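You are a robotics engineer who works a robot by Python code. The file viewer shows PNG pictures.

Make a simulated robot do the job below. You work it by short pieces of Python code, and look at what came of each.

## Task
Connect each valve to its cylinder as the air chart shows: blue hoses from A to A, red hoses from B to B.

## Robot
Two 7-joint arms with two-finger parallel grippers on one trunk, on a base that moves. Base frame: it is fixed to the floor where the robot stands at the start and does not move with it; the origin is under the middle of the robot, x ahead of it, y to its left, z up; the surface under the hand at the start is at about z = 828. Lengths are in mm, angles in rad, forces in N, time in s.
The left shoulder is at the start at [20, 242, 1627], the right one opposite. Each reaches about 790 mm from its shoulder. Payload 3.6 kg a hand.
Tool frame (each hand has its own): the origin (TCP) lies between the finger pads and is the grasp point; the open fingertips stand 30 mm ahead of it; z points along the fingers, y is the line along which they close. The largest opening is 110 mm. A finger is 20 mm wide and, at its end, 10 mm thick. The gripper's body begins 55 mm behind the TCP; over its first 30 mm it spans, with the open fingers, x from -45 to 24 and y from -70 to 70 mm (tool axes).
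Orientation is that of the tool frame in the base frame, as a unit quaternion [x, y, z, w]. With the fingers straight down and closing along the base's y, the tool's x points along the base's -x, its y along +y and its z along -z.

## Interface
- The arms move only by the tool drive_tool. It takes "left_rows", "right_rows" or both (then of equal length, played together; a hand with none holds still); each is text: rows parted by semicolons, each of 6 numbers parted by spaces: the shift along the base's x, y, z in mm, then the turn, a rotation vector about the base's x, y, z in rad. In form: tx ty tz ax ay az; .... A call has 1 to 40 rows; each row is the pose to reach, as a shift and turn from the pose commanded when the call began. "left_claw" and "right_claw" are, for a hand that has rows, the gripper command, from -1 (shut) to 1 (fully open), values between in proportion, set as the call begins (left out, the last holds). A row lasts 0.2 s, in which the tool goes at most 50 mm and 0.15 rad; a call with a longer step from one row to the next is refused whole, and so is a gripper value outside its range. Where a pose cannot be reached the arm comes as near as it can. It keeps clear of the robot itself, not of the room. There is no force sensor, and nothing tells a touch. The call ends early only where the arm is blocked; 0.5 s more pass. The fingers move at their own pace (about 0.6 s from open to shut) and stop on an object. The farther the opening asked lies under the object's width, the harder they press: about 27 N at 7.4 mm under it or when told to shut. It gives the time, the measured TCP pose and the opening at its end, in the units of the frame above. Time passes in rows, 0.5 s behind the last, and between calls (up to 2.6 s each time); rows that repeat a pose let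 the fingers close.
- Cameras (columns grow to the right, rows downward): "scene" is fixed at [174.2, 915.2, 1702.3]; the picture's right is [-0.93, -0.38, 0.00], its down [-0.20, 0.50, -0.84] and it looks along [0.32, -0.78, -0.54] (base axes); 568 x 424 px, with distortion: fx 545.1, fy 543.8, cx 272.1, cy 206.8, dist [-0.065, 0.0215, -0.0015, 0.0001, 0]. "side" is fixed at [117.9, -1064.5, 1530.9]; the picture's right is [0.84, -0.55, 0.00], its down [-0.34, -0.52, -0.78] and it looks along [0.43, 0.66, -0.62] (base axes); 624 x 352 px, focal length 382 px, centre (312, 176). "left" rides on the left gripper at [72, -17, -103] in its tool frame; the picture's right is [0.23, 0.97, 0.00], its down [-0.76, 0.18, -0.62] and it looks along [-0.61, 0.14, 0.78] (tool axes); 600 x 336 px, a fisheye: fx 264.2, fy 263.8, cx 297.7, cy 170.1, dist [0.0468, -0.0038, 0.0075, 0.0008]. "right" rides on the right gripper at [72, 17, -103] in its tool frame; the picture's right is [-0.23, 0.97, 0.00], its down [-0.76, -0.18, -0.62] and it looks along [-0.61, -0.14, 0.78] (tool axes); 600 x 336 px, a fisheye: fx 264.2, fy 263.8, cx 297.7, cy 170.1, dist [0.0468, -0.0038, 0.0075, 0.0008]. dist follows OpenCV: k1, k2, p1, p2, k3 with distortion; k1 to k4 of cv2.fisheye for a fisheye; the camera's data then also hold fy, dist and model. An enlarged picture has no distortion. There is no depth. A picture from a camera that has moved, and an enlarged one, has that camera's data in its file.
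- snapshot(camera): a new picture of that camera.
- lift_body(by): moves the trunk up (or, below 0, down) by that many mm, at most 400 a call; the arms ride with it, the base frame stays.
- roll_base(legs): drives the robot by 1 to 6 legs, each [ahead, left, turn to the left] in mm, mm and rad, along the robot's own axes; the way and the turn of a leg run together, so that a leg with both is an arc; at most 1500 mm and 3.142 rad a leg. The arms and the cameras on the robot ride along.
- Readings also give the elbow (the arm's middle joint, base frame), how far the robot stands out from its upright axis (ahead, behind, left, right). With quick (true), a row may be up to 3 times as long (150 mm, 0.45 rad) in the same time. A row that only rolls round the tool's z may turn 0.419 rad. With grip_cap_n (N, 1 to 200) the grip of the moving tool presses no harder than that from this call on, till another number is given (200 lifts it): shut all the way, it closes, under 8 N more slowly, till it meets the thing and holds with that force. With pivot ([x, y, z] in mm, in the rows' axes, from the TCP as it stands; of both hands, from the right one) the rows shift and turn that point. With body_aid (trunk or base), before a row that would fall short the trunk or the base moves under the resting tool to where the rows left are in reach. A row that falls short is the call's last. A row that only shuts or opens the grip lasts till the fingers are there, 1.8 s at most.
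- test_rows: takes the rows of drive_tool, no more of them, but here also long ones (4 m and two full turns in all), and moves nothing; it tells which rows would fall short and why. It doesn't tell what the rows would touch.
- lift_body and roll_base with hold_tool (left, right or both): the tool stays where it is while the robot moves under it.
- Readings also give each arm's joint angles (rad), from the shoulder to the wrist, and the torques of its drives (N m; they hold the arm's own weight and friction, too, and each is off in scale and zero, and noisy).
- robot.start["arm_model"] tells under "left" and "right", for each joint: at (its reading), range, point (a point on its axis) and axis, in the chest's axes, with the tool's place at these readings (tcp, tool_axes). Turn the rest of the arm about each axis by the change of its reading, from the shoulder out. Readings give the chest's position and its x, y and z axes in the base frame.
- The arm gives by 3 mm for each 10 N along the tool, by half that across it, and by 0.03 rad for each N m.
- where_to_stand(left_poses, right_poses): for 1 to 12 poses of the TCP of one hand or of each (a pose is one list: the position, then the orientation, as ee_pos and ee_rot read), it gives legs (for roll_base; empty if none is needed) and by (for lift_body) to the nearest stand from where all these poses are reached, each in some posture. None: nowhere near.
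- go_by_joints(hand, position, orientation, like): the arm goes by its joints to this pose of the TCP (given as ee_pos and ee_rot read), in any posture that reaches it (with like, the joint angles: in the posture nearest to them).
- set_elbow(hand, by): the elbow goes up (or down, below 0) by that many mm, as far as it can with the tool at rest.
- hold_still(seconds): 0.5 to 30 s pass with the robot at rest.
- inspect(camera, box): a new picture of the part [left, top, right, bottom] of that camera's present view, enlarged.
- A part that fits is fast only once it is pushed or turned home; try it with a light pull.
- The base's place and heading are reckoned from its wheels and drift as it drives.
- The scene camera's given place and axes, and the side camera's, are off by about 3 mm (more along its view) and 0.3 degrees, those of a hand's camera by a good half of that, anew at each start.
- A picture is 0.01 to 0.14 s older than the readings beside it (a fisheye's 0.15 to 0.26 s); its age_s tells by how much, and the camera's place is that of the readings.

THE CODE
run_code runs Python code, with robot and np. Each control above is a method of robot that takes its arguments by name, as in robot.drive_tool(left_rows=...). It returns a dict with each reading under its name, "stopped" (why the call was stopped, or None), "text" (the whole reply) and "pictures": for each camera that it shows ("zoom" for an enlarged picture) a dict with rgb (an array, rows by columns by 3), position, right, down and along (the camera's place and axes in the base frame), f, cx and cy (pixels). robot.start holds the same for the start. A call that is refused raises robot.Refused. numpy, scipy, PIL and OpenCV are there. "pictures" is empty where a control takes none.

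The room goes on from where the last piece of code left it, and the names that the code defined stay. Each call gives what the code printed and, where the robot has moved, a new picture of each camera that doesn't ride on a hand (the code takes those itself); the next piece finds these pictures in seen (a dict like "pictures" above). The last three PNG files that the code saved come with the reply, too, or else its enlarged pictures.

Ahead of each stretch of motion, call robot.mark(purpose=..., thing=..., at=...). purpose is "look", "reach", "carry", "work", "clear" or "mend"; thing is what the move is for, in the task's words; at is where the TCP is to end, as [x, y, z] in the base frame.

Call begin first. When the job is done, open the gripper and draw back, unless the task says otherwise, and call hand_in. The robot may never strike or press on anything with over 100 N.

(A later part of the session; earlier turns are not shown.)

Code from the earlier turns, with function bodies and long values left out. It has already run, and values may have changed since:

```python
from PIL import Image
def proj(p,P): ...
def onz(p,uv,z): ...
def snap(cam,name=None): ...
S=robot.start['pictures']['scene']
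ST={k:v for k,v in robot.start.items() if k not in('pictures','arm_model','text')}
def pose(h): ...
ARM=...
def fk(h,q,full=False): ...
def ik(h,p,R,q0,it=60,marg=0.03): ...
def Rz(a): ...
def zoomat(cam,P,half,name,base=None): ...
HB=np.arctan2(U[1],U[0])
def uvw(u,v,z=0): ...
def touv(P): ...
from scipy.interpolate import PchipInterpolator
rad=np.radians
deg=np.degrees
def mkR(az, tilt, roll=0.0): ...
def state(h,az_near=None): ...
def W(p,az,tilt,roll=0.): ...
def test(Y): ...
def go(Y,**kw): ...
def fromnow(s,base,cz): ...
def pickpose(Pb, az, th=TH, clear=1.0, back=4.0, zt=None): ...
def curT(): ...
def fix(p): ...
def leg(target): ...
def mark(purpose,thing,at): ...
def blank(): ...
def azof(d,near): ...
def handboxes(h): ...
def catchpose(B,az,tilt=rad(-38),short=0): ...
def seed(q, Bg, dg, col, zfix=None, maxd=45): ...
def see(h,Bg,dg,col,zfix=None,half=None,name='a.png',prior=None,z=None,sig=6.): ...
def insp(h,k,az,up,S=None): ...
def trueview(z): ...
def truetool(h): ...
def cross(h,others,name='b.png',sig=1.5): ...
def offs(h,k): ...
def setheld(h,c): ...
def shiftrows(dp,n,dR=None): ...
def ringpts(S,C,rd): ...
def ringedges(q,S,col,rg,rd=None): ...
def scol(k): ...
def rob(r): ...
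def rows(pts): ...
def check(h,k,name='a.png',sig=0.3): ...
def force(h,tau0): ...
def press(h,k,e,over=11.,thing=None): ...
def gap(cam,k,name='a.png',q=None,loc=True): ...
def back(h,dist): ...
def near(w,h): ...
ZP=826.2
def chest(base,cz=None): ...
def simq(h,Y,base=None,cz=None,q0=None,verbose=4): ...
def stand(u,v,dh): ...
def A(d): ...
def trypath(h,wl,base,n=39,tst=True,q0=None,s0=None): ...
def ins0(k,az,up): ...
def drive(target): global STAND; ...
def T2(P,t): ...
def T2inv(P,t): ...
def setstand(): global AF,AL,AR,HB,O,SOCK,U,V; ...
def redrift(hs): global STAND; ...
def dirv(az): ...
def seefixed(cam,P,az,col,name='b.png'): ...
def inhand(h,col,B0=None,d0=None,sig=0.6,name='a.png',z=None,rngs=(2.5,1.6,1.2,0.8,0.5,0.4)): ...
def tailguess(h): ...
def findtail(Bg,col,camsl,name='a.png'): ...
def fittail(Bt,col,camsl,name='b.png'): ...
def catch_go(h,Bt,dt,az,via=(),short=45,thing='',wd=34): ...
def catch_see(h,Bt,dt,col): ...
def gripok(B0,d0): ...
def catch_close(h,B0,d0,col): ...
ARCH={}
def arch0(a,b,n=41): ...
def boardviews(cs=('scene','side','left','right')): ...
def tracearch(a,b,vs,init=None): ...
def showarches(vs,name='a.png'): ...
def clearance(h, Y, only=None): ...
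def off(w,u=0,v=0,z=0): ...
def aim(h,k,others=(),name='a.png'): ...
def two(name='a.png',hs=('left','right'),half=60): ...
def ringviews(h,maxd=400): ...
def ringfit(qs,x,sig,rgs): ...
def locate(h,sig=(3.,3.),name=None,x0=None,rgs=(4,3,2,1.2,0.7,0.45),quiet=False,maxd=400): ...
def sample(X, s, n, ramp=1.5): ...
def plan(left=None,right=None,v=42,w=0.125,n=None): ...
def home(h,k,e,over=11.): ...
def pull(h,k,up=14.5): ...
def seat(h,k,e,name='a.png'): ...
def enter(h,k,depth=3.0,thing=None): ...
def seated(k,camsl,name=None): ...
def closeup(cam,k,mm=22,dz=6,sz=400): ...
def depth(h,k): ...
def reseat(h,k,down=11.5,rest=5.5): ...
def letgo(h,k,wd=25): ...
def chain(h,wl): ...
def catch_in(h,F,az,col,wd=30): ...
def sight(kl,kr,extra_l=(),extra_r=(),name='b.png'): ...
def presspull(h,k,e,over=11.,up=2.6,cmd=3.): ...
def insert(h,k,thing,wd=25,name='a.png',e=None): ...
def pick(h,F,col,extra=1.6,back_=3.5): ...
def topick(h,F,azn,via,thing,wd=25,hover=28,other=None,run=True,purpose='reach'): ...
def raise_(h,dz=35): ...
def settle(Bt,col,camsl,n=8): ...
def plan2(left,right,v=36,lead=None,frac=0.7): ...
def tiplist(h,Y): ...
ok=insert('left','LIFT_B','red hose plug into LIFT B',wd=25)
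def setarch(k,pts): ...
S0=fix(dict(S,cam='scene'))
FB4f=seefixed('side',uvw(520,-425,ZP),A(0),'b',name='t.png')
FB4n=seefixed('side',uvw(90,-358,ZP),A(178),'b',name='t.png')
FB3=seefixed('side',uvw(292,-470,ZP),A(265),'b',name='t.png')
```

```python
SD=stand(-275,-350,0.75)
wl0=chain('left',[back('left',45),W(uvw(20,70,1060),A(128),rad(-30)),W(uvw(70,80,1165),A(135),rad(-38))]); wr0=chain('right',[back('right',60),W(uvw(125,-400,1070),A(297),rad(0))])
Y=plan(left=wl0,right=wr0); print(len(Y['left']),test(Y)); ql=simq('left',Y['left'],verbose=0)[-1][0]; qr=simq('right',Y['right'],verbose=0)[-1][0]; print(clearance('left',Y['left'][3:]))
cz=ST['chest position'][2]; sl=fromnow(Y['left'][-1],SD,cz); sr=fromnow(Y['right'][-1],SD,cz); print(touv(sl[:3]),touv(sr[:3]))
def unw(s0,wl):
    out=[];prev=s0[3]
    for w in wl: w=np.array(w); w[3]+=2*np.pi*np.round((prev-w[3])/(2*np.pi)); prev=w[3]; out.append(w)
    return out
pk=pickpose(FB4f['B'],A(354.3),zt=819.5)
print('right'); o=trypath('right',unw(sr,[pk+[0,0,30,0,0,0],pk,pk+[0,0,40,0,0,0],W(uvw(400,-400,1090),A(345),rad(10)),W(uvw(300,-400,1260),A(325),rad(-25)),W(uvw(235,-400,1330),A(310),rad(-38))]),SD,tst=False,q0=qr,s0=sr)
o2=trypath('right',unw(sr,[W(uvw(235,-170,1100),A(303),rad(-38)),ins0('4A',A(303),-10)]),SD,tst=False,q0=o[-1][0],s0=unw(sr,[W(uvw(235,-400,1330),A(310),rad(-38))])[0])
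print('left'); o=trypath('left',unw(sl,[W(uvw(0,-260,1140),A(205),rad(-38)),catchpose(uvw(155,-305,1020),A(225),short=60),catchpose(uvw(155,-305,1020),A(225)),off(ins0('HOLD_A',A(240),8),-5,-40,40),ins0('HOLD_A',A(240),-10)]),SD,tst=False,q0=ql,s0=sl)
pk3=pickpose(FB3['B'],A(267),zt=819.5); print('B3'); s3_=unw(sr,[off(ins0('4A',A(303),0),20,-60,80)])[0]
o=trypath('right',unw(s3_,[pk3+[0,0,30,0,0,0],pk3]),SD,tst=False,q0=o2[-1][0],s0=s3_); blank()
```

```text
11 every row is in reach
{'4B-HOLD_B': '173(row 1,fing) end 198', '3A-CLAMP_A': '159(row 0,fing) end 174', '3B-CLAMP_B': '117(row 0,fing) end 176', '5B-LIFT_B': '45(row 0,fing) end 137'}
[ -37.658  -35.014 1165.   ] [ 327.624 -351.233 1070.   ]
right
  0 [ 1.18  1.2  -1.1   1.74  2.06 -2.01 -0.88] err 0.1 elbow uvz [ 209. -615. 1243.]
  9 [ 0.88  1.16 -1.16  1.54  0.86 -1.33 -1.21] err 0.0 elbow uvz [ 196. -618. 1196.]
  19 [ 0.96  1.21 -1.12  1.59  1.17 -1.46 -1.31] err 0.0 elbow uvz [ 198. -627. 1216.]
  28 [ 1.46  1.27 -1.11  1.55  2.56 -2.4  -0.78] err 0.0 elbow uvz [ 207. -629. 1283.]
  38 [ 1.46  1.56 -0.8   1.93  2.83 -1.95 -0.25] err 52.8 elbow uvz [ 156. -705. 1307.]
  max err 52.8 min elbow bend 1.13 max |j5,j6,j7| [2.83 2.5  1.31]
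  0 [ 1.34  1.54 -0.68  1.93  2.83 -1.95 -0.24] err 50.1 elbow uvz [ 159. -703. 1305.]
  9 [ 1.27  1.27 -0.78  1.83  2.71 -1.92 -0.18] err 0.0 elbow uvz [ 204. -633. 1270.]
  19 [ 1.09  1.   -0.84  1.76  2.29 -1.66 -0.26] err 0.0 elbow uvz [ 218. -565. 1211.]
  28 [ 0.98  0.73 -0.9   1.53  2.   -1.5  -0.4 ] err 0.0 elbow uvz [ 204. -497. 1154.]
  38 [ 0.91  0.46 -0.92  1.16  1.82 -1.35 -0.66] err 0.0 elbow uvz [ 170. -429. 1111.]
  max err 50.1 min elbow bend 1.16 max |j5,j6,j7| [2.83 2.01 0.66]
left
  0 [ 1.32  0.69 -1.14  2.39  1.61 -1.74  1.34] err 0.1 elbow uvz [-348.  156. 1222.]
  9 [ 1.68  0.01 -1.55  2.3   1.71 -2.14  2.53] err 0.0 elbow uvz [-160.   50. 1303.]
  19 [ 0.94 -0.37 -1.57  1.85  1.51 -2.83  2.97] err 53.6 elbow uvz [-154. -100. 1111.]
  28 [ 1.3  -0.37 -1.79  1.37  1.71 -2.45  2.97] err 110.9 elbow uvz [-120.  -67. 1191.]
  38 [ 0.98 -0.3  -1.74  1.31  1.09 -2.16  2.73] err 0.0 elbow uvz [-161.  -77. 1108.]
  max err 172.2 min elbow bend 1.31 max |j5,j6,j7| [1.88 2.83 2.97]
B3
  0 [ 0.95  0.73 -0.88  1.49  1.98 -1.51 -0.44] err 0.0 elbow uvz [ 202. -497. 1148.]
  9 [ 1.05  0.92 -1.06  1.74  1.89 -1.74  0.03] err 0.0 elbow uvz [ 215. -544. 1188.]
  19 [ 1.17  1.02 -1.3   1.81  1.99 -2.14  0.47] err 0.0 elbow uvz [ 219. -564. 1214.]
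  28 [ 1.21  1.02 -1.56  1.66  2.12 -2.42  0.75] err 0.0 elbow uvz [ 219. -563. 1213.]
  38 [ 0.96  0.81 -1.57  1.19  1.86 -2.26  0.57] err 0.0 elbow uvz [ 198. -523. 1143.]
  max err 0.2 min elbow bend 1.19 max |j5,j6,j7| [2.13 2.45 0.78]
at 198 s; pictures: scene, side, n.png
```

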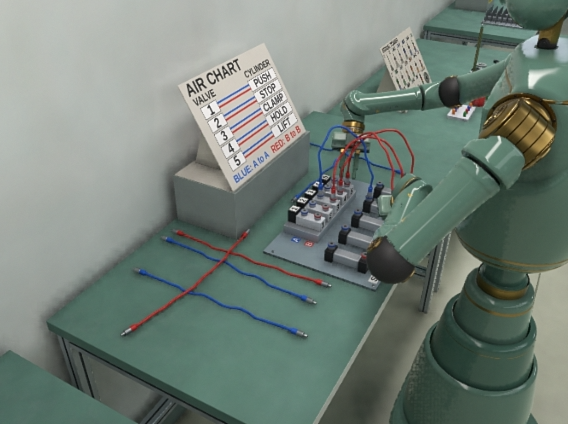

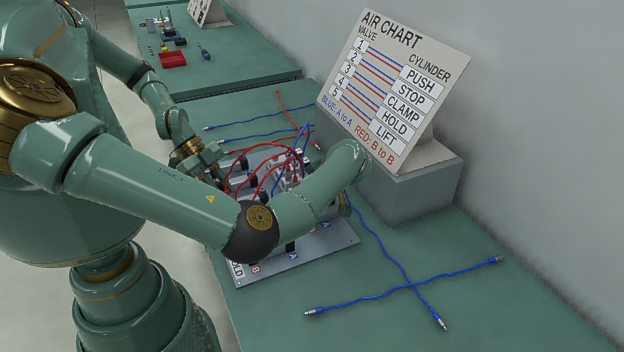

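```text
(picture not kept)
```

```python
def margin(h,w,base,q0,cz=None):
    c,Rb=chest(base,cz); A_=ARM[h]; best=(-9,None); p=Rb.T@(w[:3]-c); R=Rb.T@mkR(*w[3:]); q,e=ik(h,p,R,q0,it=40)
    if e>1: return -e/100,q
    for sgn in(1,-1):
        qq=q.copy(); prev=None
        for i in range(14):
            m=np.minimum(qq-A_['rng'][:,0],A_['rng'][:,1]-qq); m[3]=min(m[3],qq[3]-0.4); el=Rb@fk(h,qq,True)[2][3]+c; mm=min(m.min(),(el[2]-1030)/100)
            if mm>best[0]: best=(mm,qq.copy())
            pc,Rc,pts,axs=fk(h,qq,True); J=np.r_[np.cross(axs,pc-pts).T,200*axs.T]; n=np.linalg.svd(J)[2][-1]
            n=n*(sgn*np.sign(n[2]) if prev is None else np.sign(n@prev)); prev=n; qq,e=ik(h,p,R,qq+0.2*n,it=8)
            if e>1: break
    return best
qL=np.array([0.98,0.,-1.7,1.5,1.1,-2.0,2.3]); qR=np.array([0.91,0.46,-0.92,1.16,1.82,-1.35,-0.66])
for u,v in((-275,-350),(-300,-380),(-330,-420)):
    for hd in(0.45,0.6,0.75):
        b=stand(u,v,hd); print((u,v,hd),'HOLD_A',[round(margin('left',ins0('HOLD_A',A(az),0),b,qL)[0],2) for az in(215,228,240)],'4A',[round(margin('right',ins0('4A',A(az),0),b,qR)[0],2) for az in(295,310)],'pick',round(margin('right',pk,b,np.array([0.88,1.16,-1.16,1.54,0.86,-1.33,-1.21]))[0],2),'catch',[round(margin('left',catchpose(uvw(*p),A(az)),b,qL)[0],2) for p,az in(((150,-300,1020),190),((150,-300,1020),165),((170,-190,1130),185))])
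```

```text
(-275, -350, 0.45) HOLD_A [np.float64(0.47), np.float64(0.26), np.float64(0.11)] 4A [np.float64(0.34), np.float64(-0.13)] pick 0.12 catch [np.float64(0.3), np.float64(0.47), np.float64(0.58)]
(-275, -350, 0.6) HOLD_A [np.float64(0.44), np.float64(0.34), np.float64(0.24)] 4A [np.float64(0.67), np.float64(0.36)] pick 0.49 catch [np.float64(0.16), np.float64(0.32), np.float64(0.47)]
(-275, -350, 0.75) HOLD_A [np.float64(0.32), np.float64(0.21), np.float64(0.12)] 4A [np.float64(0.9), np.float64(0.68)] pick 0.7 catch [np.float64(0.03), np.float64(0.18), np.float64(0.31)]
(-300, -380, 0.45) HOLD_A [np.float64(0.6), np.float64(0.38), np.float64(0.25)] 4A [np.float64(-0.19), np.float64(-0.49)] pick -0.32 catch [np.float64(0.36), np.float64(0.53), np.float64(0.66)]
(-300, -380, 0.6) HOLD_A [np.float64(0.47), np.float64(0.37), np.float64(0.28)] 4A [np.float64(0.31), np.float64(-0.15)] pick 0.13 catch [np.float64(0.21), np.float64(0.37), np.float64(0.5)]
(-300, -380, 0.75) HOLD_A [np.float64(0.33), np.float64(0.23), np.float64(0.13)] 4A [np.float64(0.65), np.float64(0.33)] pick 0.48 catch [np.float64(0.07), np.float64(0.21), np.float64(0.32)]
(-330, -420, 0.45) HOLD_A [np.float64(0.67), np.float64(0.54), np.float64(0.42)] 4A [np.float64(-0.69), np.float64(-0.95)] pick -0.64 catch [np.float64(0.44), np.float64(0.59), np.float64(0.73)]
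(-330, -420, 0.6) HOLD_A [np.float64(0.5), np.float64(0.4), np.float64(0.31)] 4A [np.float64(-0.31), np.float64(-0.61)] pick -0.38 catch [np.float64(0.27), np.float64(0.41), np.float64(0.53)]
(-330, -420, 0.75) HOLD_A [np.float64(0.34), np.float64(0.24), np.float64(0.13)] 4A [np.float64(0.13), np.float64(-0.27)] pick -0.11 catch [np.float64(0.1), np.float64(0.23), np.float64(0.33)]
at 198 s; pictures: none, as the robot has not moved
```

```python
import time, inspect as _i
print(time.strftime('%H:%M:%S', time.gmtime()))
names=[k for k,v in globals().items() if callable(v) and getattr(v,'__module__',None) in ('__main__',None,'builtins') and hasattr(v,'__code__')]
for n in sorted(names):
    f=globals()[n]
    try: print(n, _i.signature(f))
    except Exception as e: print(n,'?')
state()
```

```text
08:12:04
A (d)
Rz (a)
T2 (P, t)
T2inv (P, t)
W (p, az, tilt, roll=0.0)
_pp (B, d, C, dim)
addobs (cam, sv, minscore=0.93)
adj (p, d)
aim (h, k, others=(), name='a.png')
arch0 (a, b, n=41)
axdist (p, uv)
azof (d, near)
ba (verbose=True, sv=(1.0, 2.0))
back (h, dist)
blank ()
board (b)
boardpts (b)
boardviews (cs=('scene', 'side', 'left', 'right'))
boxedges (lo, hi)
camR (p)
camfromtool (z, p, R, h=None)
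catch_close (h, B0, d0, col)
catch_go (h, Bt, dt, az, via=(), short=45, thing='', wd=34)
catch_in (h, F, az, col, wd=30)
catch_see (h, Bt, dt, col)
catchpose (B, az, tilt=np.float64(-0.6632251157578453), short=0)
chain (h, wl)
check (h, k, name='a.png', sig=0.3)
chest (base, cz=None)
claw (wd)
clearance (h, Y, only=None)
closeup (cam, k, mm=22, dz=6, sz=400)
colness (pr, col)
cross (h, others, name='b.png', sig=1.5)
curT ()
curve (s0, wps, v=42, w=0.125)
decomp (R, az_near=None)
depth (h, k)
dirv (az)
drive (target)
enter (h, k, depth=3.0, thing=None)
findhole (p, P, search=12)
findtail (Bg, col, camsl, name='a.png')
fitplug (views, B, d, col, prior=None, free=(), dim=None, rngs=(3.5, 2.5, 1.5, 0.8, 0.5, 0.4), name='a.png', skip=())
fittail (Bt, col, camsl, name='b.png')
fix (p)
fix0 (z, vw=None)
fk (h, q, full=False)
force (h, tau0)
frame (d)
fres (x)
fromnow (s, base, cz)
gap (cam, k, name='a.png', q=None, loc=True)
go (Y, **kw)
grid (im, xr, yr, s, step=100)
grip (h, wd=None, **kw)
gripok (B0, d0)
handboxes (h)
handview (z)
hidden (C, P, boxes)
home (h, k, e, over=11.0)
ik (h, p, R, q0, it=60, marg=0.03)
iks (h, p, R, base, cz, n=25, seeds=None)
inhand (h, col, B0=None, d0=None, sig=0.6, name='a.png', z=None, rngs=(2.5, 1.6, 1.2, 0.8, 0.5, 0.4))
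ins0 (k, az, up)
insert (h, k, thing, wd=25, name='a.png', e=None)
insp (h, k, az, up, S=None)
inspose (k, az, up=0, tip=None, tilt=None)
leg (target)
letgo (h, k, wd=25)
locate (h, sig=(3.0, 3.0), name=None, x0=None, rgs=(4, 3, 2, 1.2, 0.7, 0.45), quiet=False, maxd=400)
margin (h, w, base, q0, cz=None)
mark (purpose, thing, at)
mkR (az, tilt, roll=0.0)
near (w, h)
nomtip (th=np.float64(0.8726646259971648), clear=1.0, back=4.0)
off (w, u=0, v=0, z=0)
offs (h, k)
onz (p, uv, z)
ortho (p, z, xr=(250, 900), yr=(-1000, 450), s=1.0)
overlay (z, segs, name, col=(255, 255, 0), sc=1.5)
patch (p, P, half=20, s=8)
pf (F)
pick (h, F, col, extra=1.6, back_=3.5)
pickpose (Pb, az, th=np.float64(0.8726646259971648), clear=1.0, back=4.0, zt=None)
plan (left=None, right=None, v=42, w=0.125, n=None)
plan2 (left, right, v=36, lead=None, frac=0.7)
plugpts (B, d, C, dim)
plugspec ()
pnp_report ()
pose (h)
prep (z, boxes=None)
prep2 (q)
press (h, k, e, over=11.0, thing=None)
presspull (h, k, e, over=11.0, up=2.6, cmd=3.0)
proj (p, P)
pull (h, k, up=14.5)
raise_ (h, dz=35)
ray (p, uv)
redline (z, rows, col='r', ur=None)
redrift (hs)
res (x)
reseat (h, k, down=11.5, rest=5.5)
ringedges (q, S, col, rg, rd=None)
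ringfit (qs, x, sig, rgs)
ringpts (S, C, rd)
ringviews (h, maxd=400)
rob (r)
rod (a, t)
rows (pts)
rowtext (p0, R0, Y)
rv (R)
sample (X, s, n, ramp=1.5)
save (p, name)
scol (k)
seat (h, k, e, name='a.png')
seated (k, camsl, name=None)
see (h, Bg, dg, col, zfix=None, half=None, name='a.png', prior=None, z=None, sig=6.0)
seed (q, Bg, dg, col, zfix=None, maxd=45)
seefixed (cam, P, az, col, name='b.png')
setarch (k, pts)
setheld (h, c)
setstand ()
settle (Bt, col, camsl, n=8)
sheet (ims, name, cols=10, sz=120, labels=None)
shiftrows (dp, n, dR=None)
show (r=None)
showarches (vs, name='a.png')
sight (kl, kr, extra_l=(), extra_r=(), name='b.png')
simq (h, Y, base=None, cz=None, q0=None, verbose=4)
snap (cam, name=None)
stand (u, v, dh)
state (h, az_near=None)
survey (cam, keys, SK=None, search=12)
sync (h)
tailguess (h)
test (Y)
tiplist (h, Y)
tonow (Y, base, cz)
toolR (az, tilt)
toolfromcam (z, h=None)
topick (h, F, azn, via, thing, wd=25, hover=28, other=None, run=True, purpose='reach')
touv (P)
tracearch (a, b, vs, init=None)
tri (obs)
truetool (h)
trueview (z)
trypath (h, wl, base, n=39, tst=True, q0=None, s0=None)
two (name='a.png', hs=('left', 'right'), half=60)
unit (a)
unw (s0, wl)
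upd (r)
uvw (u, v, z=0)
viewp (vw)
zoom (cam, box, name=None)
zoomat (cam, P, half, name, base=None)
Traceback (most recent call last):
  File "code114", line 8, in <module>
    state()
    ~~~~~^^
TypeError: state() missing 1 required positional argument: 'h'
at 198 s; pictures: none, as the robot has not moved
```

```python
for h in ('left','right'): print(h,state(h), pose(h))
print(curT())
for k,F in (('FB4f',FB4f),('FB4n',FB4n),('FB3',FB3)): print(k,touv(F['B']),F['d'],F.keys())
s1=snap('scene','a.png'); s2=snap('side','b.png')
```

```text
left [ 320.3   -313.3    908.4      2.005   -0.737   -0.005] (array([ 320.3, -313.3,  908.4]), array([[-0.308,  0.907,  0.286],
       [ 0.673,  0.421, -0.608],
       [-0.672,  0.005, -0.74 ]]))
right [ 487.1   -468.6    931.5     -1.384   -0.674    0.002] (array([ 487.1, -468.6,  931.5]), array([[ 0.146, -0.983, -0.114],
       [-0.767, -0.186,  0.614],
       [-0.624, -0.002, -0.781]]))
[-4.216 -0.314  7.558 -0.057]
FB4f [ 513.186 -414.297  826.2  ] [ 0.975 -0.223  0.003] dict_keys(['B', 'd', 'dim', 'sd', 'tip', 'ims', 'qual'])
FB4n [  77.114 -356.945  826.197] [-0.96   0.281  0.002] dict_keys(['B', 'd', 'dim', 'sd', 'tip', 'ims', 'qual'])
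FB3 [ 293.867 -481.92   826.198] [-0.172 -0.985  0.002] dict_keys(['B', 'd', 'dim', 'sd', 'tip', 'ims', 'qual'])
at 198 s; pictures: a.png.png, b.png.png
```

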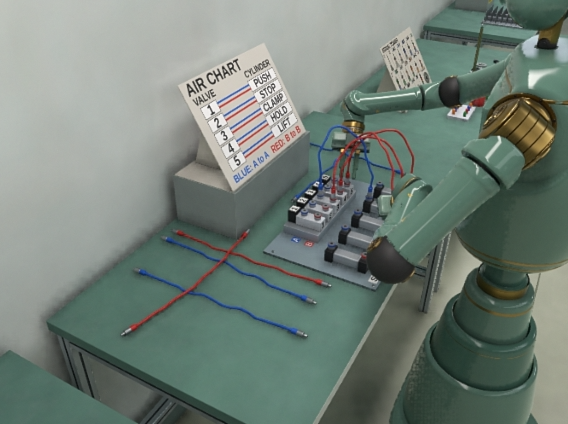

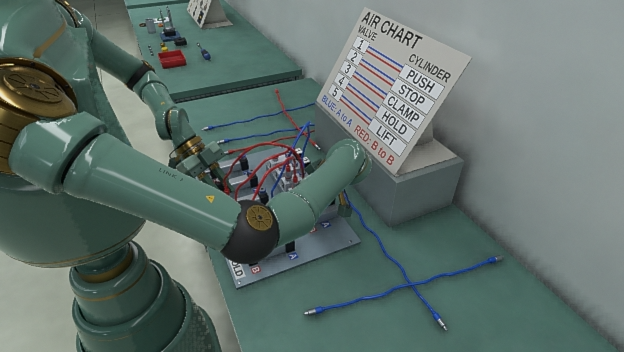

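```python
print(list(ARCH.keys()))
for k,P in ARCH.items(): print(k, np.array([touv(p) for p in T2(P,curT())[::5]]).round().tolist())
z=zoomat('side',uvw(310,-390,826),52,'a')
z2=zoomat('side',uvw(100,-50,960),130,'b')
print(ST['robot x, y, heading'],ST['chest position'],{k:v for k,v in ST.items() if 'stands' in k or 'out' in k})
```

```text
[('4B', 'HOLD_B'), ('3A', 'CLAMP_A'), ('3B', 'CLAMP_B'), ('5B', 'LIFT_B')]
('4B', 'HOLD_B') [[168.0, -50.0, 931.0], [161.0, -63.0, 979.0], [147.0, -91.0, 1017.0], [124.0, -124.0, 1045.0], [87.0, -154.0, 1059.0], [45.0, -173.0, 1046.0], [16.0, -178.0, 1007.0], [1.0, -176.0, 961.0], [-0.0, -176.0, 911.0]]
('3A', 'CLAMP_A') [[208.0, -0.0, 931.0], [217.0, -5.0, 980.0], [220.0, -18.0, 1028.0], [210.0, -43.0, 1069.0], [180.0, -77.0, 1076.0], [144.0, -95.0, 1047.0], [119.0, -99.0, 1004.0], [98.0, -93.0, 960.0], [92.0, -88.0, 911.0]]
('3B', 'CLAMP_B') [[168.0, 0.0, 931.0], [161.0, -16.0, 978.0], [160.0, -46.0, 1018.0], [144.0, -83.0, 1040.0], [103.0, -108.0, 1048.0], [58.0, -112.0, 1034.0], [23.0, -104.0, 1001.0], [4.0, -91.0, 959.0], [-0.0, -88.0, 911.0]]
('5B', 'LIFT_B') [[168.0, -100.0, 931.0], [166.0, -97.0, 981.0], [153.0, -96.0, 1028.0], [120.0, -86.0, 1061.0], [76.0, -70.0, 1065.0], [39.0, -52.0, 1039.0], [18.0, -35.0, 999.0], [6.0, -11.0, 958.0], [-0.0, 0.0, 911.0]]
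[16.8, -284.0, -0.118] [41.4, -288.0, 1292.3] {'stands out': [587.0, 296.0, 464.0, 454.0], "left joints allow a turn about the tool's z of": [5.236, -3.142], "right joints allow a turn about the tool's z of": [4.363, -2.094]}
at 198 s; pictures: a.png, b.png
```

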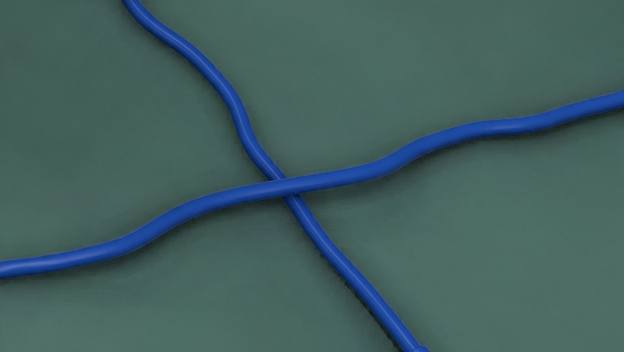

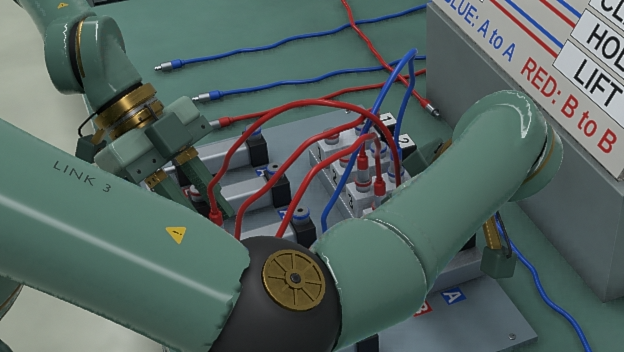

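```python
wl0=chain('left',[back('left',45),W(uvw(20,70,1060),A(128),rad(-30)),W(uvw(70,80,1165),A(135),rad(-38))]); wr0=chain('right',[back('right',60),W(uvw(125,-400,1070),A(297),rad(0))]); Y=plan(left=wl0,right=wr0)
t=test(Y); print(t,len(Y['left'])); print(clearance('left',Y['left'][2:])); print(clearance('right',Y['right'][2:]))
if t.startswith('every'):
    mark('clear','red hose 5 to LIFT',Y['right'][-1]); go(Y)
    print(touv(state('left')[:3]),touv(state('right')[:3]))
    z2=zoomat('side',uvw(100,-50,960),110,'b')
```

```text
every row is in reach 11
{'4B-HOLD_B': '173(row 2,fing) end 198', '3A-CLAMP_A': '153(row 0,fing) end 174', '3B-CLAMP_B': '108(row 0,fing) end 176', '5B-LIFT_B': '33(row 0,fing) end 137'}
{'4B-HOLD_B': '70(row 0,body) end 204', '3A-CLAMP_A': '71(row 0,fing) end 264', '3B-CLAMP_B': '91(row 0,fing) end 252', '5B-LIFT_B': '53(row 0,fing) end 266'}
[  67.8     81.849 1164.8  ] [ 124.534 -400.037 1070.5  ]
at 201 s; pictures: scene, side, b.png
```

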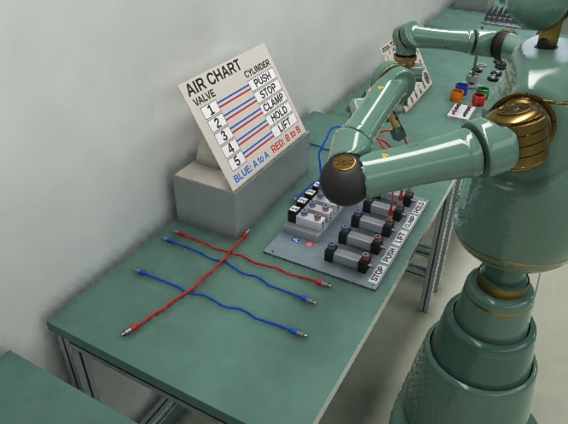

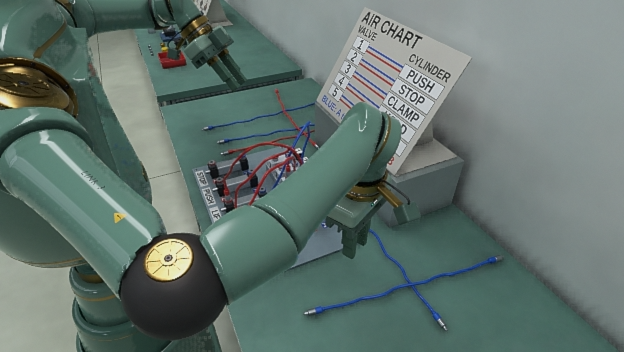

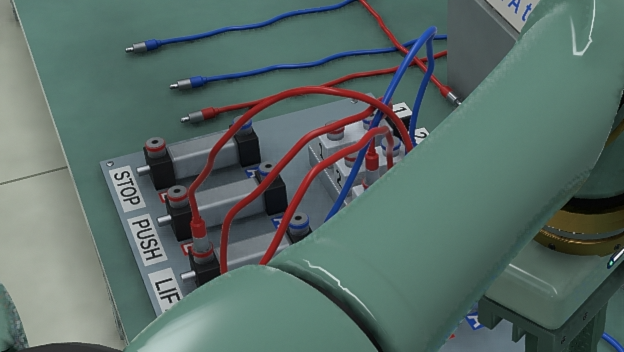

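```python
D=stand(-275,-350,0.6); cz=ST['chest position'][2]
print('drive leg',leg(D))
s0r=fromnow(state('right'),D,cz); s0l=fromnow(state('left'),D,cz); print(touv(s0r[:3]),deg(s0r[3]-HB),touv(s0l[:3]),deg(s0l[3]-HB))
pk=pickpose(FB4f['B'],azof(FB4f['d'],A(355)),zt=819)
wl=unw(s0r,[W(uvw(430,-425,980),A(348),rad(35)),pk+[0,0,28,0,0,0],pk])
o=trypath('right',wl,D); q=o[-1][0]
for name,lift in (('a',[pk+[0,0,35,0,0,0],W(uvw(440,-415,1050),A(345),rad(20)),W(uvw(350,-405,1220),A(330),rad(-20)),W(uvw(300,-400,1300),A(320),rad(-38))]),
                  ('b',[pk+[0,0,35,0,0,0],W(uvw(440,-405,1050),A(345),rad(20)),W(uvw(350,-380,1220),A(325),rad(-20)),W(uvw(290,-350,1320),A(305),rad(-38))]),):
    print(name); o2=trypath('right',unw(pk,lift),D,q0=q,s0=pk,tst=False)
    sl=o2[-1][0]
    w=unw(pk,lift)[-1]
    o3=trypath('right',unw(w,[W(uvw(260,-200,1100),A(302),rad(-38)),ins0('4A',A(300),60),ins0('4A',A(300),0)]),D,q0=sl,s0=w,tst=False)
print(ARM['right']['rng'].T, ARM['left']['rng'].T)
```

```text
drive leg [-67.21050405083906, -360.35488717369856, 0.5931802790448859]
[ 320.306 -441.565 1070.5  ] -28.751774069195065 [   3.89   -73.716 1164.8  ] 169.22451585241598
  0 [ 1.17  1.2  -1.08  1.74  2.08 -2.03 -0.87] err 0.0 elbow uvz [ 164. -684. 1242.]
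  9 [ 1.12  1.13 -1.08  1.72  1.74 -1.95 -1.01] err 0.1 elbow uvz [ 170. -667. 1225.]
  19 [ 1.    1.04 -1.11  1.61  1.22 -1.66 -1.21] err 0.0 elbow uvz [ 169. -649. 1194.]
  28 [ 0.93  0.89 -1.19  1.31  0.71 -1.24 -1.32] err 0.0 elbow uvz [ 168. -613. 1157.]
  38 [ 0.88  0.67 -1.27  0.88  0.39 -0.89 -1.3 ] err 0.0 elbow uvz [ 158. -557. 1118.]
  max err 0.2 min elbow bend 0.88 max |j5,j6,j7| [2.08 2.03 1.32]
  every row is in reach
a
  0 [ 0.89  0.69 -1.26  0.92  0.41 -0.91 -1.3 ] err 0.1 elbow uvz [ 159. -561. 1121.]
  9 [ 1.05  0.93 -1.12  1.37  1.09 -1.49 -1.42] err 0.0 elbow uvz [ 179. -616. 1185.]
  19 [ 1.33  0.96 -1.06  1.34  1.96 -2.15 -1.16] err 0.0 elbow uvz [ 196. -613. 1244.]
  28 [ 1.67  0.98 -1.27  1.22  2.77 -2.51 -0.73] err 0.0 elbow uvz [ 198. -615. 1305.]
  38 [ 1.7   1.24 -1.21  1.5   2.83 -2.07 -0.59] err 62.6 elbow uvz [ 164. -690. 1309.]
  max err 62.9 min elbow bend 0.92 max |j5,j6,j7| [2.83 2.51 1.42]
  0 [ 1.69  1.23 -1.21  1.5   2.83 -2.07 -0.58] err 59.5 elbow uvz [ 166. -688. 1308.]
  9 [ 1.3   0.95 -0.85  1.49  2.67 -2.1  -0.34] err 0.0 elbow uvz [ 195. -614. 1243.]
  19 [ 1.11  0.72 -0.84  1.5   2.22 -1.77 -0.36] err 0.0 elbow uvz [ 191. -553. 1183.]
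  28 [ 1.09  0.41 -0.91  1.28  1.94 -1.6  -0.4 ] err 0.0 elbow uvz [ 172. -464. 1151.]
  38 [ 0.98  0.23 -0.91  0.98  1.77 -1.41 -0.67] err 0.0 elbow uvz [ 137. -421. 1117.]
  max err 59.5 min elbow bend 0.98 max |j5,j6,j7| [2.83 2.25 0.67]
b
  0 [ 0.89  0.69 -1.26  0.92  0.41 -0.91 -1.3 ] err 0.1 elbow uvz [ 159. -562. 1121.]
  9 [ 1.07  0.92 -1.11  1.37  1.16 -1.54 -1.42] err 0.0 elbow uvz [ 181. -613. 1188.]
  19 [ 1.39  0.91 -1.08  1.29  2.08 -2.24 -1.06] err 0.0 elbow uvz [ 201. -599. 1252.]
  28 [ 1.7   0.95 -1.28  1.21  2.82 -2.46 -0.58] err 0.0 elbow uvz [ 201. -605. 1311.]
  38 [ 1.48  1.02 -0.75  1.45  2.83 -2.3  -0.06] err 27.0 elbow uvz [ 192. -634. 1283.]
  max err 35.5 min elbow bend 0.92 max |j5,j6,j7| [2.83 2.47 1.42]
  0 [ 1.46  1.01 -0.73  1.45  2.83 -2.31 -0.05] err 26.9 elbow uvz [ 193. -632. 1279.]
  9 [ 1.3   0.92 -0.83  1.54  2.57 -2.02 -0.24] err 0.2 elbow uvz [ 197. -606. 1240.]
  19 [ 1.1   0.7  -0.83  1.49  2.2  -1.77 -0.35] err 0.0 elbow uvz [ 190. -548. 1178.]
  28 [ 1.08  0.4  -0.89  1.27  1.92 -1.61 -0.4 ] err 0.0 elbow uvz [ 170. -461. 1148.]
  38 [ 0.98  0.23 -0.9   0.98  1.76 -1.42 -0.67] err 0.0 elbow uvz [ 136. -420. 1115.]
  max err 26.9 min elbow bend 0.98 max |j5,j6,j7| [2.83 2.35 0.67]
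[[-1.152 -0.401 -2.566  0.035 -2.862 -2.862 -3.002]
 [ 2.967  2.566  2.566  2.513  2.862  2.862  3.002]] [[-1.152 -0.401 -2.566  0.035 -2.862 -2.862 -3.002]
 [ 2.967  2.566  2.566  2.513  2.862  2.862  3.002]]
at 201 s; pictures: scene, side
```

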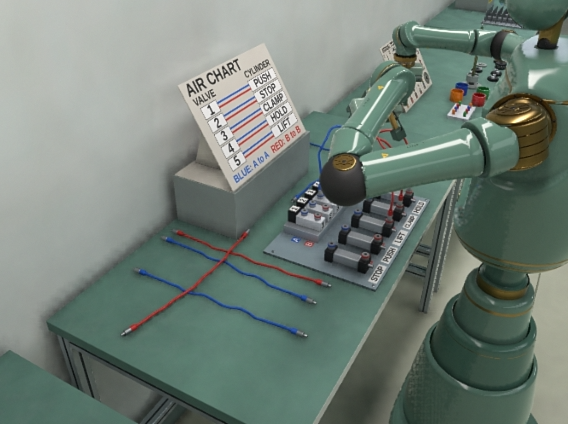

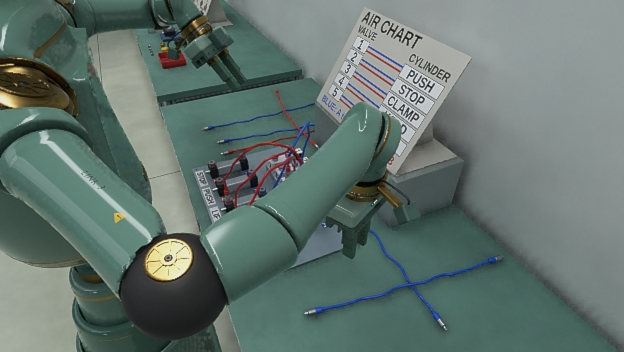

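```python
t0=time.time()
qr=np.array([1.3,0.9,-0.9,1.4,2.3,-2.1,-0.3]); ql=np.array(ST['left_joint angles']); print(ql)
res_=[]
for u in (180,240,300):
  for v in (-480,-400,-320):
    for z in (1240,1320):
      for az in (270,285,300,315):
        w=W(uvw(u,v,z),A(az),rad(-36)); m,q=margin('right',w,D,qr)
        if m<0.2: continue
        tl=w[:3]-120*dirv(w[3])+[0,0,-310]; out=[]
        for al in (170,190,210):
            cp=catchpose(tl,A(al)); ml,q2=margin('left',cp,D,ql); out.append(round(ml,2))
        res_.append((u,v,z,az,round(m,2),touv(tl).round().tolist(),out))
      if time.time()-t0>50: break
for r in res_: print(r)
print(time.time()-t0)
```

```text
[ 1.34   0.723 -1.155  2.384  1.607 -1.696  1.304]
(180, -480, 1240, 270, np.float64(0.24), [180.0, -360.0, 930.0], [np.float64(0.08), np.float64(-0.7), np.float64(-1.37)])
(180, -400, 1240, 270, np.float64(0.22), [180.0, -280.0, 930.0], [np.float64(0.3), np.float64(0.18), np.float64(-0.01)])
(180, -400, 1240, 285, np.float64(0.28), [149.0, -284.0, 930.0], [np.float64(0.35), np.float64(0.23), np.float64(0.08)])
(180, -400, 1320, 270, np.float64(0.21), [180.0, -280.0, 1010.0], [np.float64(0.3), np.float64(0.18), np.float64(0.03)])
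(180, -320, 1240, 270, np.float64(0.27), [180.0, -200.0, 930.0], [np.float64(0.5), np.float64(0.39), np.float64(0.24)])
(180, -320, 1240, 285, np.float64(0.38), [149.0, -204.0, 930.0], [np.float64(0.55), np.float64(0.44), np.float64(0.3)])
(180, -320, 1240, 300, np.float64(0.27), [120.0, -216.0, 930.0], [np.float64(0.58), np.float64(0.46), np.float64(0.32)])
(180, -320, 1320, 270, np.float64(0.39), [180.0, -200.0, 1010.0], [np.float64(0.51), np.float64(0.4), np.float64(0.25)])
(180, -320, 1320, 285, np.float64(0.23), [149.0, -204.0, 1010.0], [np.float64(0.56), np.float64(0.44), np.float64(0.3)])
(240, -480, 1240, 270, np.float64(0.29), [240.0, -360.0, 930.0], [np.float64(-0.65), np.float64(-1.31), np.float64(-1.76)])
(240, -400, 1240, 270, np.float64(0.44), [240.0, -280.0, 930.0], [np.float64(0.15), np.float64(0.03), np.float64(-0.7)])
(240, -400, 1240, 285, np.float64(0.27), [209.0, -284.0, 930.0], [np.float64(0.22), np.float64(0.1), np.float64(-0.59)])
(240, -400, 1320, 270, np.float64(0.24), [240.0, -280.0, 1010.0], [np.float64(0.18), np.float64(0.06), np.float64(-0.88)])
(240, -320, 1240, 270, np.float64(0.49), [240.0, -200.0, 930.0], [np.float64(0.34), np.float64(0.24), np.float64(0.08)])
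(240, -320, 1240, 285, np.float64(0.42), [209.0, -204.0, 930.0], [np.float64(0.42), np.float64(0.31), np.float64(0.16)])
(240, -320, 1240, 300, np.float64(0.24), [180.0, -216.0, 930.0], [np.float64(0.46), np.float64(0.35), np.float64(0.2)])
(240, -320, 1320, 270, np.float64(0.39), [240.0, -200.0, 1010.0], [np.float64(0.38), np.float64(0.27), np.float64(0.12)])
(240, -320, 1320, 285, np.float64(0.23), [209.0, -204.0, 1010.0], [np.float64(0.44), np.float64(0.33), np.float64(0.18)])
(300, -480, 1240, 270, np.float64(0.28), [300.0, -360.0, 930.0], [np.float64(-1.08), np.float64(-1.48), np.float64(-2.2)])
(300, -400, 1240, 270, np.float64(0.45), [300.0, -280.0, 930.0], [np.float64(-0.51), np.float64(-0.67), np.float64(-1.51)])
(300, -400, 1240, 285, np.float64(0.27), [269.0, -284.0, 930.0], [np.float64(0.04), np.float64(-0.65), np.float64(-1.01)])
(300, -400, 1320, 270, np.float64(0.26), [300.0, -280.0, 1010.0], [np.float64(-0.14), np.float64(-0.81), np.float64(-1.2)])
(300, -320, 1240, 270, np.float64(0.59), [300.0, -200.0, 930.0], [np.float64(0.11), np.float64(-0.04), np.float64(-0.6)])
(300, -320, 1240, 285, np.float64(0.41), [269.0, -204.0, 930.0], [np.float64(0.24), np.float64(0.13), np.float64(-0.37)])
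(300, -320, 1240, 300, np.float64(0.22), [240.0, -216.0, 930.0], [np.float64(0.31), np.float64(0.2), np.float64(0.04)])
(300, -320, 1320, 270, np.float64(0.41), [300.0, -200.0, 1010.0], [np.float64(0.18), np.float64(0.08), np.float64(-0.59)])
(300, -320, 1320, 285, np.float64(0.23), [269.0, -204.0, 1010.0], [np.float64(0.28), np.float64(0.18), np.float64(-0.02)])
10.442158937454224
at 201 s; pictures: none, as the robot has not moved
```

```python
def segd(P,a,b):
    t=np.clip((P-a)@(b-a)/((b-a)@(b-a)),0,1); return np.linalg.norm(P-a-t[:,None]*(b-a),axis=1)
def armclear(h,q,base=None):
    base=ST['robot x, y, heading'] if base is None else base; c,Rb=chest(base); p,R,pts,axs=fk(h,q,True); pts=pts@Rb.T+c; p=Rb@p+c; R=Rb@R
    P=np.vstack([T2(P,curT()) for P in ARCH.values()])
    return round(min(segd(P,pts[3],pts[5]).min()-55,segd(P,pts[5],p-150*R[:,2]).min()-48)),touv(pts[3]).round(),touv(pts[5]).round()
def minclear(h,w):
    return min(int(s.split('(')[0]) for s in clearance(h,w).values())
p,R,pts,axs=fk('left',ql,True); print((pts-p)@R)
for st in ((-275,-350,0.6),(-275,-350,0.45),(-275,-350,0.3),(-270,-300,0.45),(-270,-300,0.3)):
    Dn=stand(*st); print('STAND',st)
    print('  pick',round(margin('right',pk,Dn,np.array([0.88,0.67,-1.27,0.88,0.39,-0.89,-1.3]))[0],2),
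      '4A',[round(margin('right',ins0('4A',A(a),0),Dn,np.array([0.98,0.23,-0.9,0.98,1.76,-1.42,-0.67]))[0],2) for a in(290,300,310)])
    for a in (215,230,245):
        w=ins0('HOLD_A',A(a),0); m,q=margin('left',w,Dn,ql); print('  HOLD_A',a,round(m,2),armclear('left',q,Dn),minclear('left',w))
    for (u,v,z,az) in ((200,-370,1300,275),(200,-390,1270,280),(220,-350,1300,280)):
        w=W(uvw(u,v,z),A(az),rad(-36)); m,q=margin('right',w,Dn,qr); tl=w[:3]-120*dirv(w[3])+[0,0,-310]; out=[]
        for al in (180,200):
            cp=catchpose(tl,A(al)); ml,q2=margin('left',cp,Dn,ql); out.append((al,round(float(ml),2),armclear('left',q2,Dn)[0],minclear('left',cp)))
        print('  hold',(u,v,z,az),round(m,2),touv(tl).round(),out)
```

```text
[[ 171.559 -170.168 -293.818]
 [ 209.662 -122.1   -323.402]
 [ 219.833  -30.971 -304.695]
 [ 217.407  182.052 -248.347]
 [ 136.287  137.219 -220.679]
 [  -0.024    0.046 -190.   ]
 [  -0.014    0.06  -135.   ]]
STAND (-275, -350, 0.6)
  pick 0.48 4A [np.float64(0.74), np.float64(0.58), np.float64(0.36)]
  HOLD_A 215 0.44 (22, array([-172.,   -8., 1083.]), array([ -20., -254., 1070.])) -10
  HOLD_A 230 0.33 (36, array([-170.,  -49., 1067.]), array([   4., -280., 1070.])) 2
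  HOLD_A 245 0.19 (35, array([-168.,  -93., 1058.]), array([  34., -300., 1070.])) 17
  hold (200, -370, 1300, 275) 0.29 [ 190. -250.  990.] [(180, 0.31, 64, 40), (200, 0.17, 69, 65)]
  hold (200, -390, 1270, 280) 0.27 [ 179. -272.  960.] [(180, 0.27, 45, 55), (200, 0.13, 58, 81)]
  hold (220, -350, 1300, 280) 0.27 [ 199. -232.  990.] [(180, 0.34, 53, 30), (200, 0.2, 64, 53)]
STAND (-275, -350, 0.45)
  pick 0.11 4A [np.float64(0.45), np.float64(0.18), np.float64(-0.12)]
  HOLD_A 215 0.48 (22, array([-144.,    7., 1078.]), array([ -20., -254., 1070.])) -10
  HOLD_A 230 0.23 (28, array([-144.,  -32., 1060.]), array([   4., -280., 1070.])) 2
  HOLD_A 245 0.04 (27, array([-156.,  -83., 1039.]), array([  34., -300., 1070.])) 17
  hold (200, -370, 1300, 275) 0.34 [ 190. -250.  990.] [(180, 0.47, 60, 40), (200, 0.33, 61, 65)]
  hold (200, -390, 1270, 280) 0.32 [ 179. -272.  960.] [(180, 0.42, 38, 55), (200, 0.28, 47, 81)]
  hold (220, -350, 1300, 280) 0.32 [ 199. -232.  990.] [(180, 0.51, 53, 30), (200, 0.37, 57, 53)]
STAND (-275, -350, 0.3)
  pick -0.27 4A [np.float64(-0.01), np.float64(-0.32), np.float64(-0.48)]
  HOLD_A 215 0.35 (22, array([-117.,   18., 1073.]), array([ -20., -254., 1070.])) -10
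  HOLD_A 230 0.09 (23, array([-136.,  -29., 1039.]), array([   4., -280., 1070.])) 2
  HOLD_A 245 -0.18 (27, array([-162.,  -95., 1012.]), array([  34., -300., 1070.])) 17
  hold (200, -370, 1300, 275) 0.38 [ 190. -250.  990.] [(180, 0.64, 57, 40), (200, 0.49, 64, 65)]
  hold (200, -390, 1270, 280) 0.35 [ 179. -272.  960.] [(180, 0.58, 38, 55), (200, 0.44, 36, 81)]
  hold (220, -350, 1300, 280) 0.36 [ 199. -232.  990.] [(180, 0.68, 53, 30), (200, 0.54, 60, 53)]
STAND (-270, -300, 0.45)
  pick 0.34 4A [np.float64(0.72), np.float64(0.58), np.float64(0.35)]
  HOLD_A 215 0.38 (22, array([-122.,   16., 1075.]), array([ -20., -254., 1070.])) -10
  HOLD_A 230 0.13 (26, array([-145.,  -34., 1043.]), array([   4., -280., 1070.])) 2
  HOLD_A 245 0.03 (26, array([-155.,  -83., 1036.]), array([  34., -300., 1070.])) 17
  hold (200, -370, 1300, 275) 0.24 [ 190. -250.  990.] [(180, 0.33, 54, 40), (200, 0.19, 61, 65)]
  hold (200, -390, 1270, 280) 0.22 [ 179. -272.  960.] [(180, 0.29, 37, 55), (200, 0.14, 40, 81)]
  hold (220, -350, 1300, 280) 0.22 [ 199. -232.  990.] [(180, 0.37, 53, 30), (200, 0.23, 56, 53)]
STAND (-270, -300, 0.3)
  pick -0.08 4A [np.float64(0.45), np.float64(0.18), np.float64(-0.12)]
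  HOLD_A 215 0.21 (22, array([-113.,   19., 1051.]), array([ -20., -254., 1070.])) -10
  HOLD_A 230 0.01 (19, array([-126.,  -25., 1031.]), array([   4., -280., 1070.])) 2
  HOLD_A 245 -0.17 (26, array([-160.,  -93., 1013.]), array([  34., -300., 1070.])) 17
  hold (200, -370, 1300, 275) 0.28 [ 190. -250.  990.] [(180, 0.49, 57, 40), (200, 0.35, 54, 65)]
  hold (200, -390, 1270, 280) 0.26 [ 179. -272.  960.] [(180, 0.44, 31, 55), (200, 0.29, 36, 81)]
  hold (220, -350, 1300, 280) 0.26 [ 199. -232.  990.] [(180, 0.54, 53, 30), (200, 0.39, 51, 53)]
at 201 s; pictures: none, as the robot has not moved
```

```python
D=stand(-275,-350,0.59); mark('reach','blue hose for valve 4',pk); r=drive(D)
print(ST['robot x, y, heading'],D,touv(state('left')[:3]),touv(state('right')[:3]),ST['chest position'])
x=locate('left',sig=(10,12),rgs=(12,8,5,3,2,1.2,0.7,0.45),maxd=480,name='a.png')
snap('left','b')
```

```text
[13.3, -657.2, 0.485] [  14.704 -645.212    0.465] [   4.74   -77.441 1166.   ] [ 321.769 -443.419 1070.3  ] [37.6, -641.8, 1292.7]
left rings {'4B': 19, '5B': 16, '3B': 22, '2B': 21, '4A': 9, '5A': 9, '1B': 21, '3A': 13, 'STOP_A': 21} top 0.81 corr [ 2.1  0.7  3.8  0.2 -9.7  3.1] sd [0.24 0.26 0.16]
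at 204 s; pictures: scene, side, a.png, b.png
```

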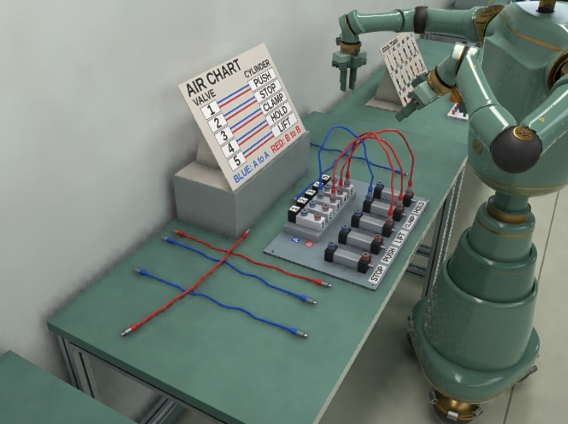

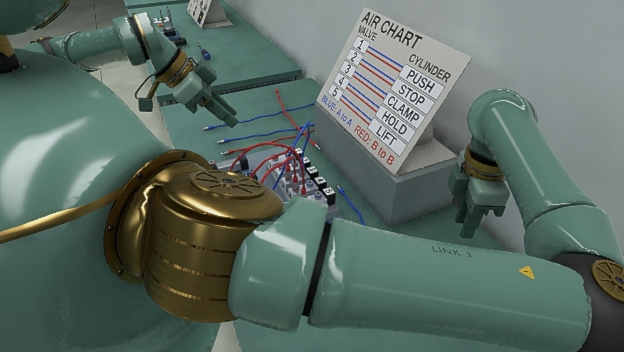

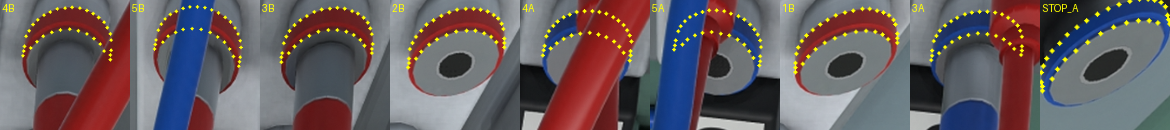

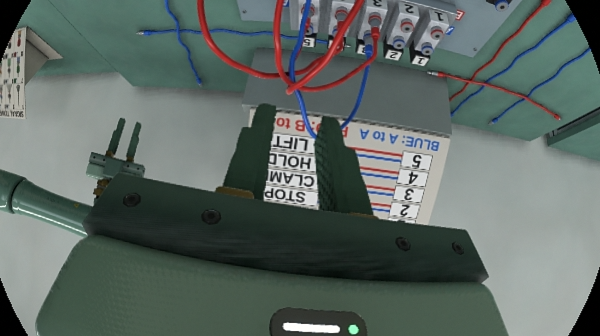

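```python
t_old=curT().copy(); redrift(['left'])
def conv(F,t_old):
    G=dict(F); G['B']=T2(T2inv(F['B'],t_old),curT()); G['d']=Rz((curT()[2]-t_old[2])*1e-3)@F['d']; return G
FB4f=conv(FB4f,t_old); FB4n=conv(FB4n,t_old); FB3=conv(FB3,t_old)
print(touv(FB4f['B']),touv(np.r_[ST['robot x, y, heading'][:2],0]),ST['robot x, y, heading'][2]-HB)
z=snap('right','b'); print(proj(z,FB4f['B']))
zoomat('scene',uvw(100,-50,960),90,'a')
pk=pickpose(FB4f['B'],azof(FB4f['d'],state('right')[3]),zt=819)
Dn=ST['robot x, y, heading']
print(margin('right',pk,Dn,np.array([0.88,0.67,-1.27,0.88,0.39,-0.89,-1.3]))[0])
topick('right',FB4f,state('right')[3],[W(uvw(430,-425,965),A(348),rad(35))],'blue hose for valve 4',run=False)
```

```text
stand [-9.3 -0.9 17.7 -0.1] moved [-5.1  0.5  0.2] 10.1
[ 513.186 -414.297  826.2  ] [-273.534 -358.145    0.   ] 0.5996905435631565
[[174.29  -36.877]]
0.49043474219885874
11 every row is in reach {'4B-HOLD_B': '291(row 3,wrist) end 316', '3A-CLAMP_A': '302(row 3,wrist) end 326', '3B-CLAMP_B': '313(row 3,wrist) end 333', '5B-LIFT_B': '299(row 4,wrist) end 301'}
at 204 s; pictures: scene, side, b.png, a.png
```

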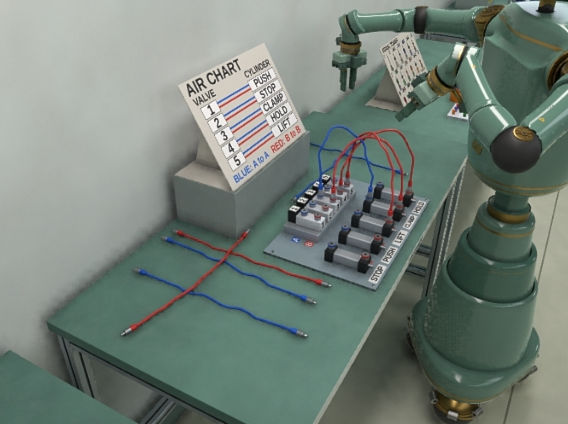

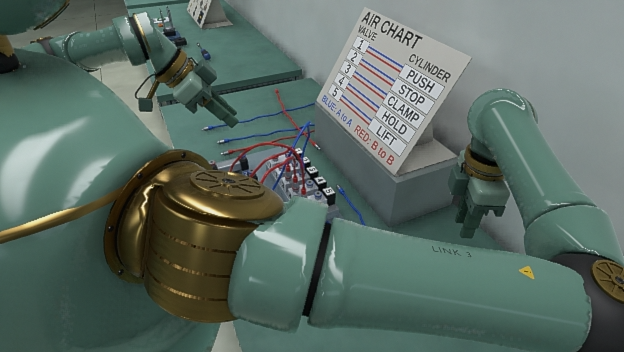

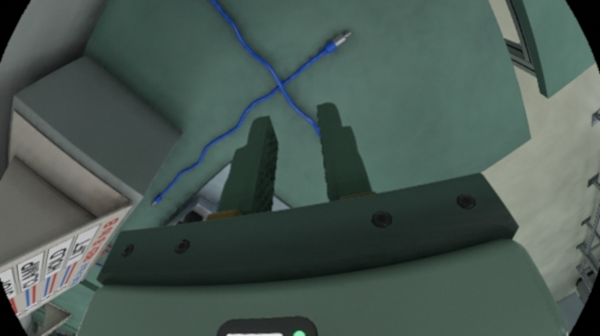

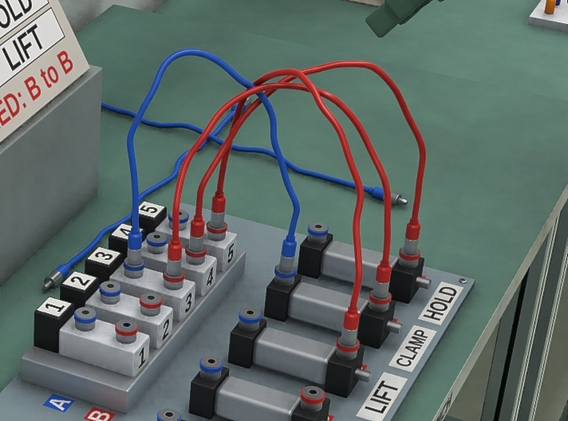

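```python
ok=topick('right',FB4f,state('right')[3],[W(uvw(430,-425,965),A(348),rad(35))],'blue hose for valve 4')
if ok:
    F=see('right',FB4f['B'],FB4f['d'],'b',zfix=ZP,sig=3.); print(touv(F['B']),deg(azof(F['d'],A(355))-HB)); snap('right','b')
```

```text
11 every row is in reach {'4B-HOLD_B': '291(row 3,wrist) end 316', '3A-CLAMP_A': '302(row 3,wrist) end 326', '3B-CLAMP_B': '313(row 3,wrist) end 333', '5B-LIFT_B': '299(row 4,wrist) end 301'}
B [ 789.04 -805.65  825.2 ] d [ 0.975 -0.22   0.02 ] sd [0.18 0.02 0.42 0.17 0.11] q [72] {}
[ 514.101 -416.843  825.201] 353.8303321402196
at 206 s; pictures: scene, side, a.png, b.png
```

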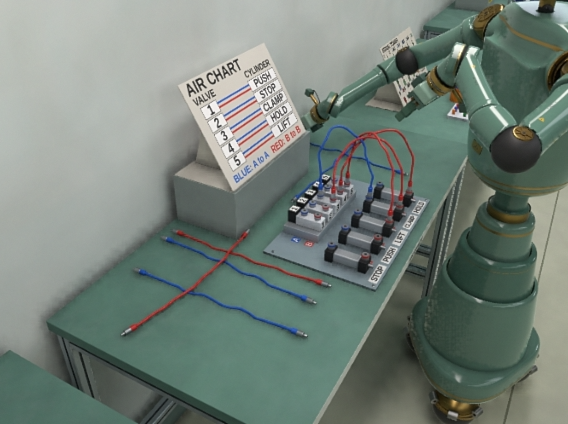

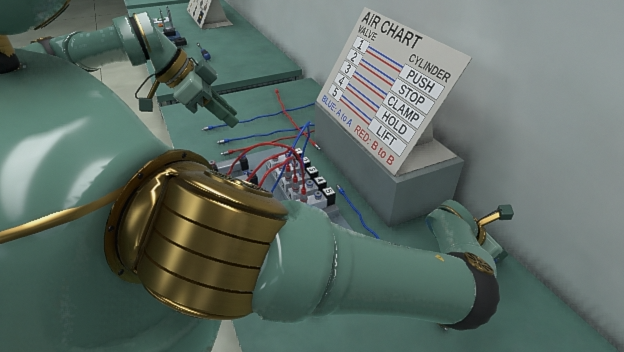

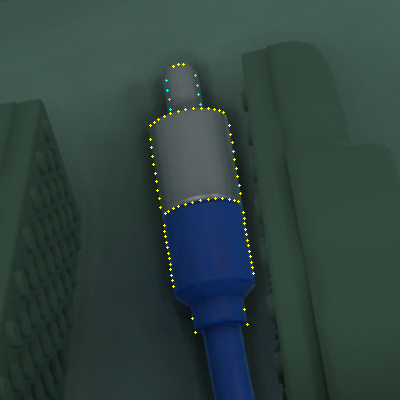

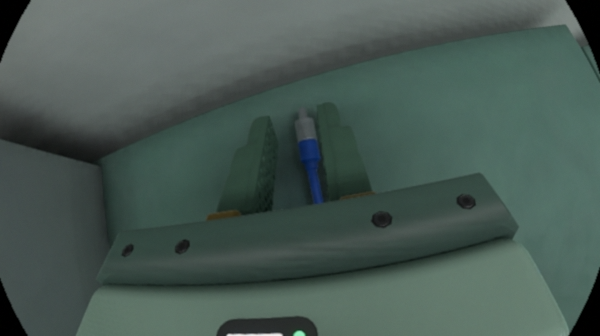

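```python
F2=pick('right',F,'b',extra=0.8,back_=3.0)
```

```text
touch force [-1.6  0.  -4.2] corner z 819.6 asked 817.9
expected [-4.08  0.69 28.4 ] width 11.6
right in hand B [-3.76 -0.23 28.38] angle 41.1 tip [12.51 -0.06 47.03] q [30] sd [0.28 0.04 0.56 0.16 0.1 ]
front corner over shoulder 4.7, axis inside the pad 5.8
at 208 s; pictures: scene, side, a.png
```

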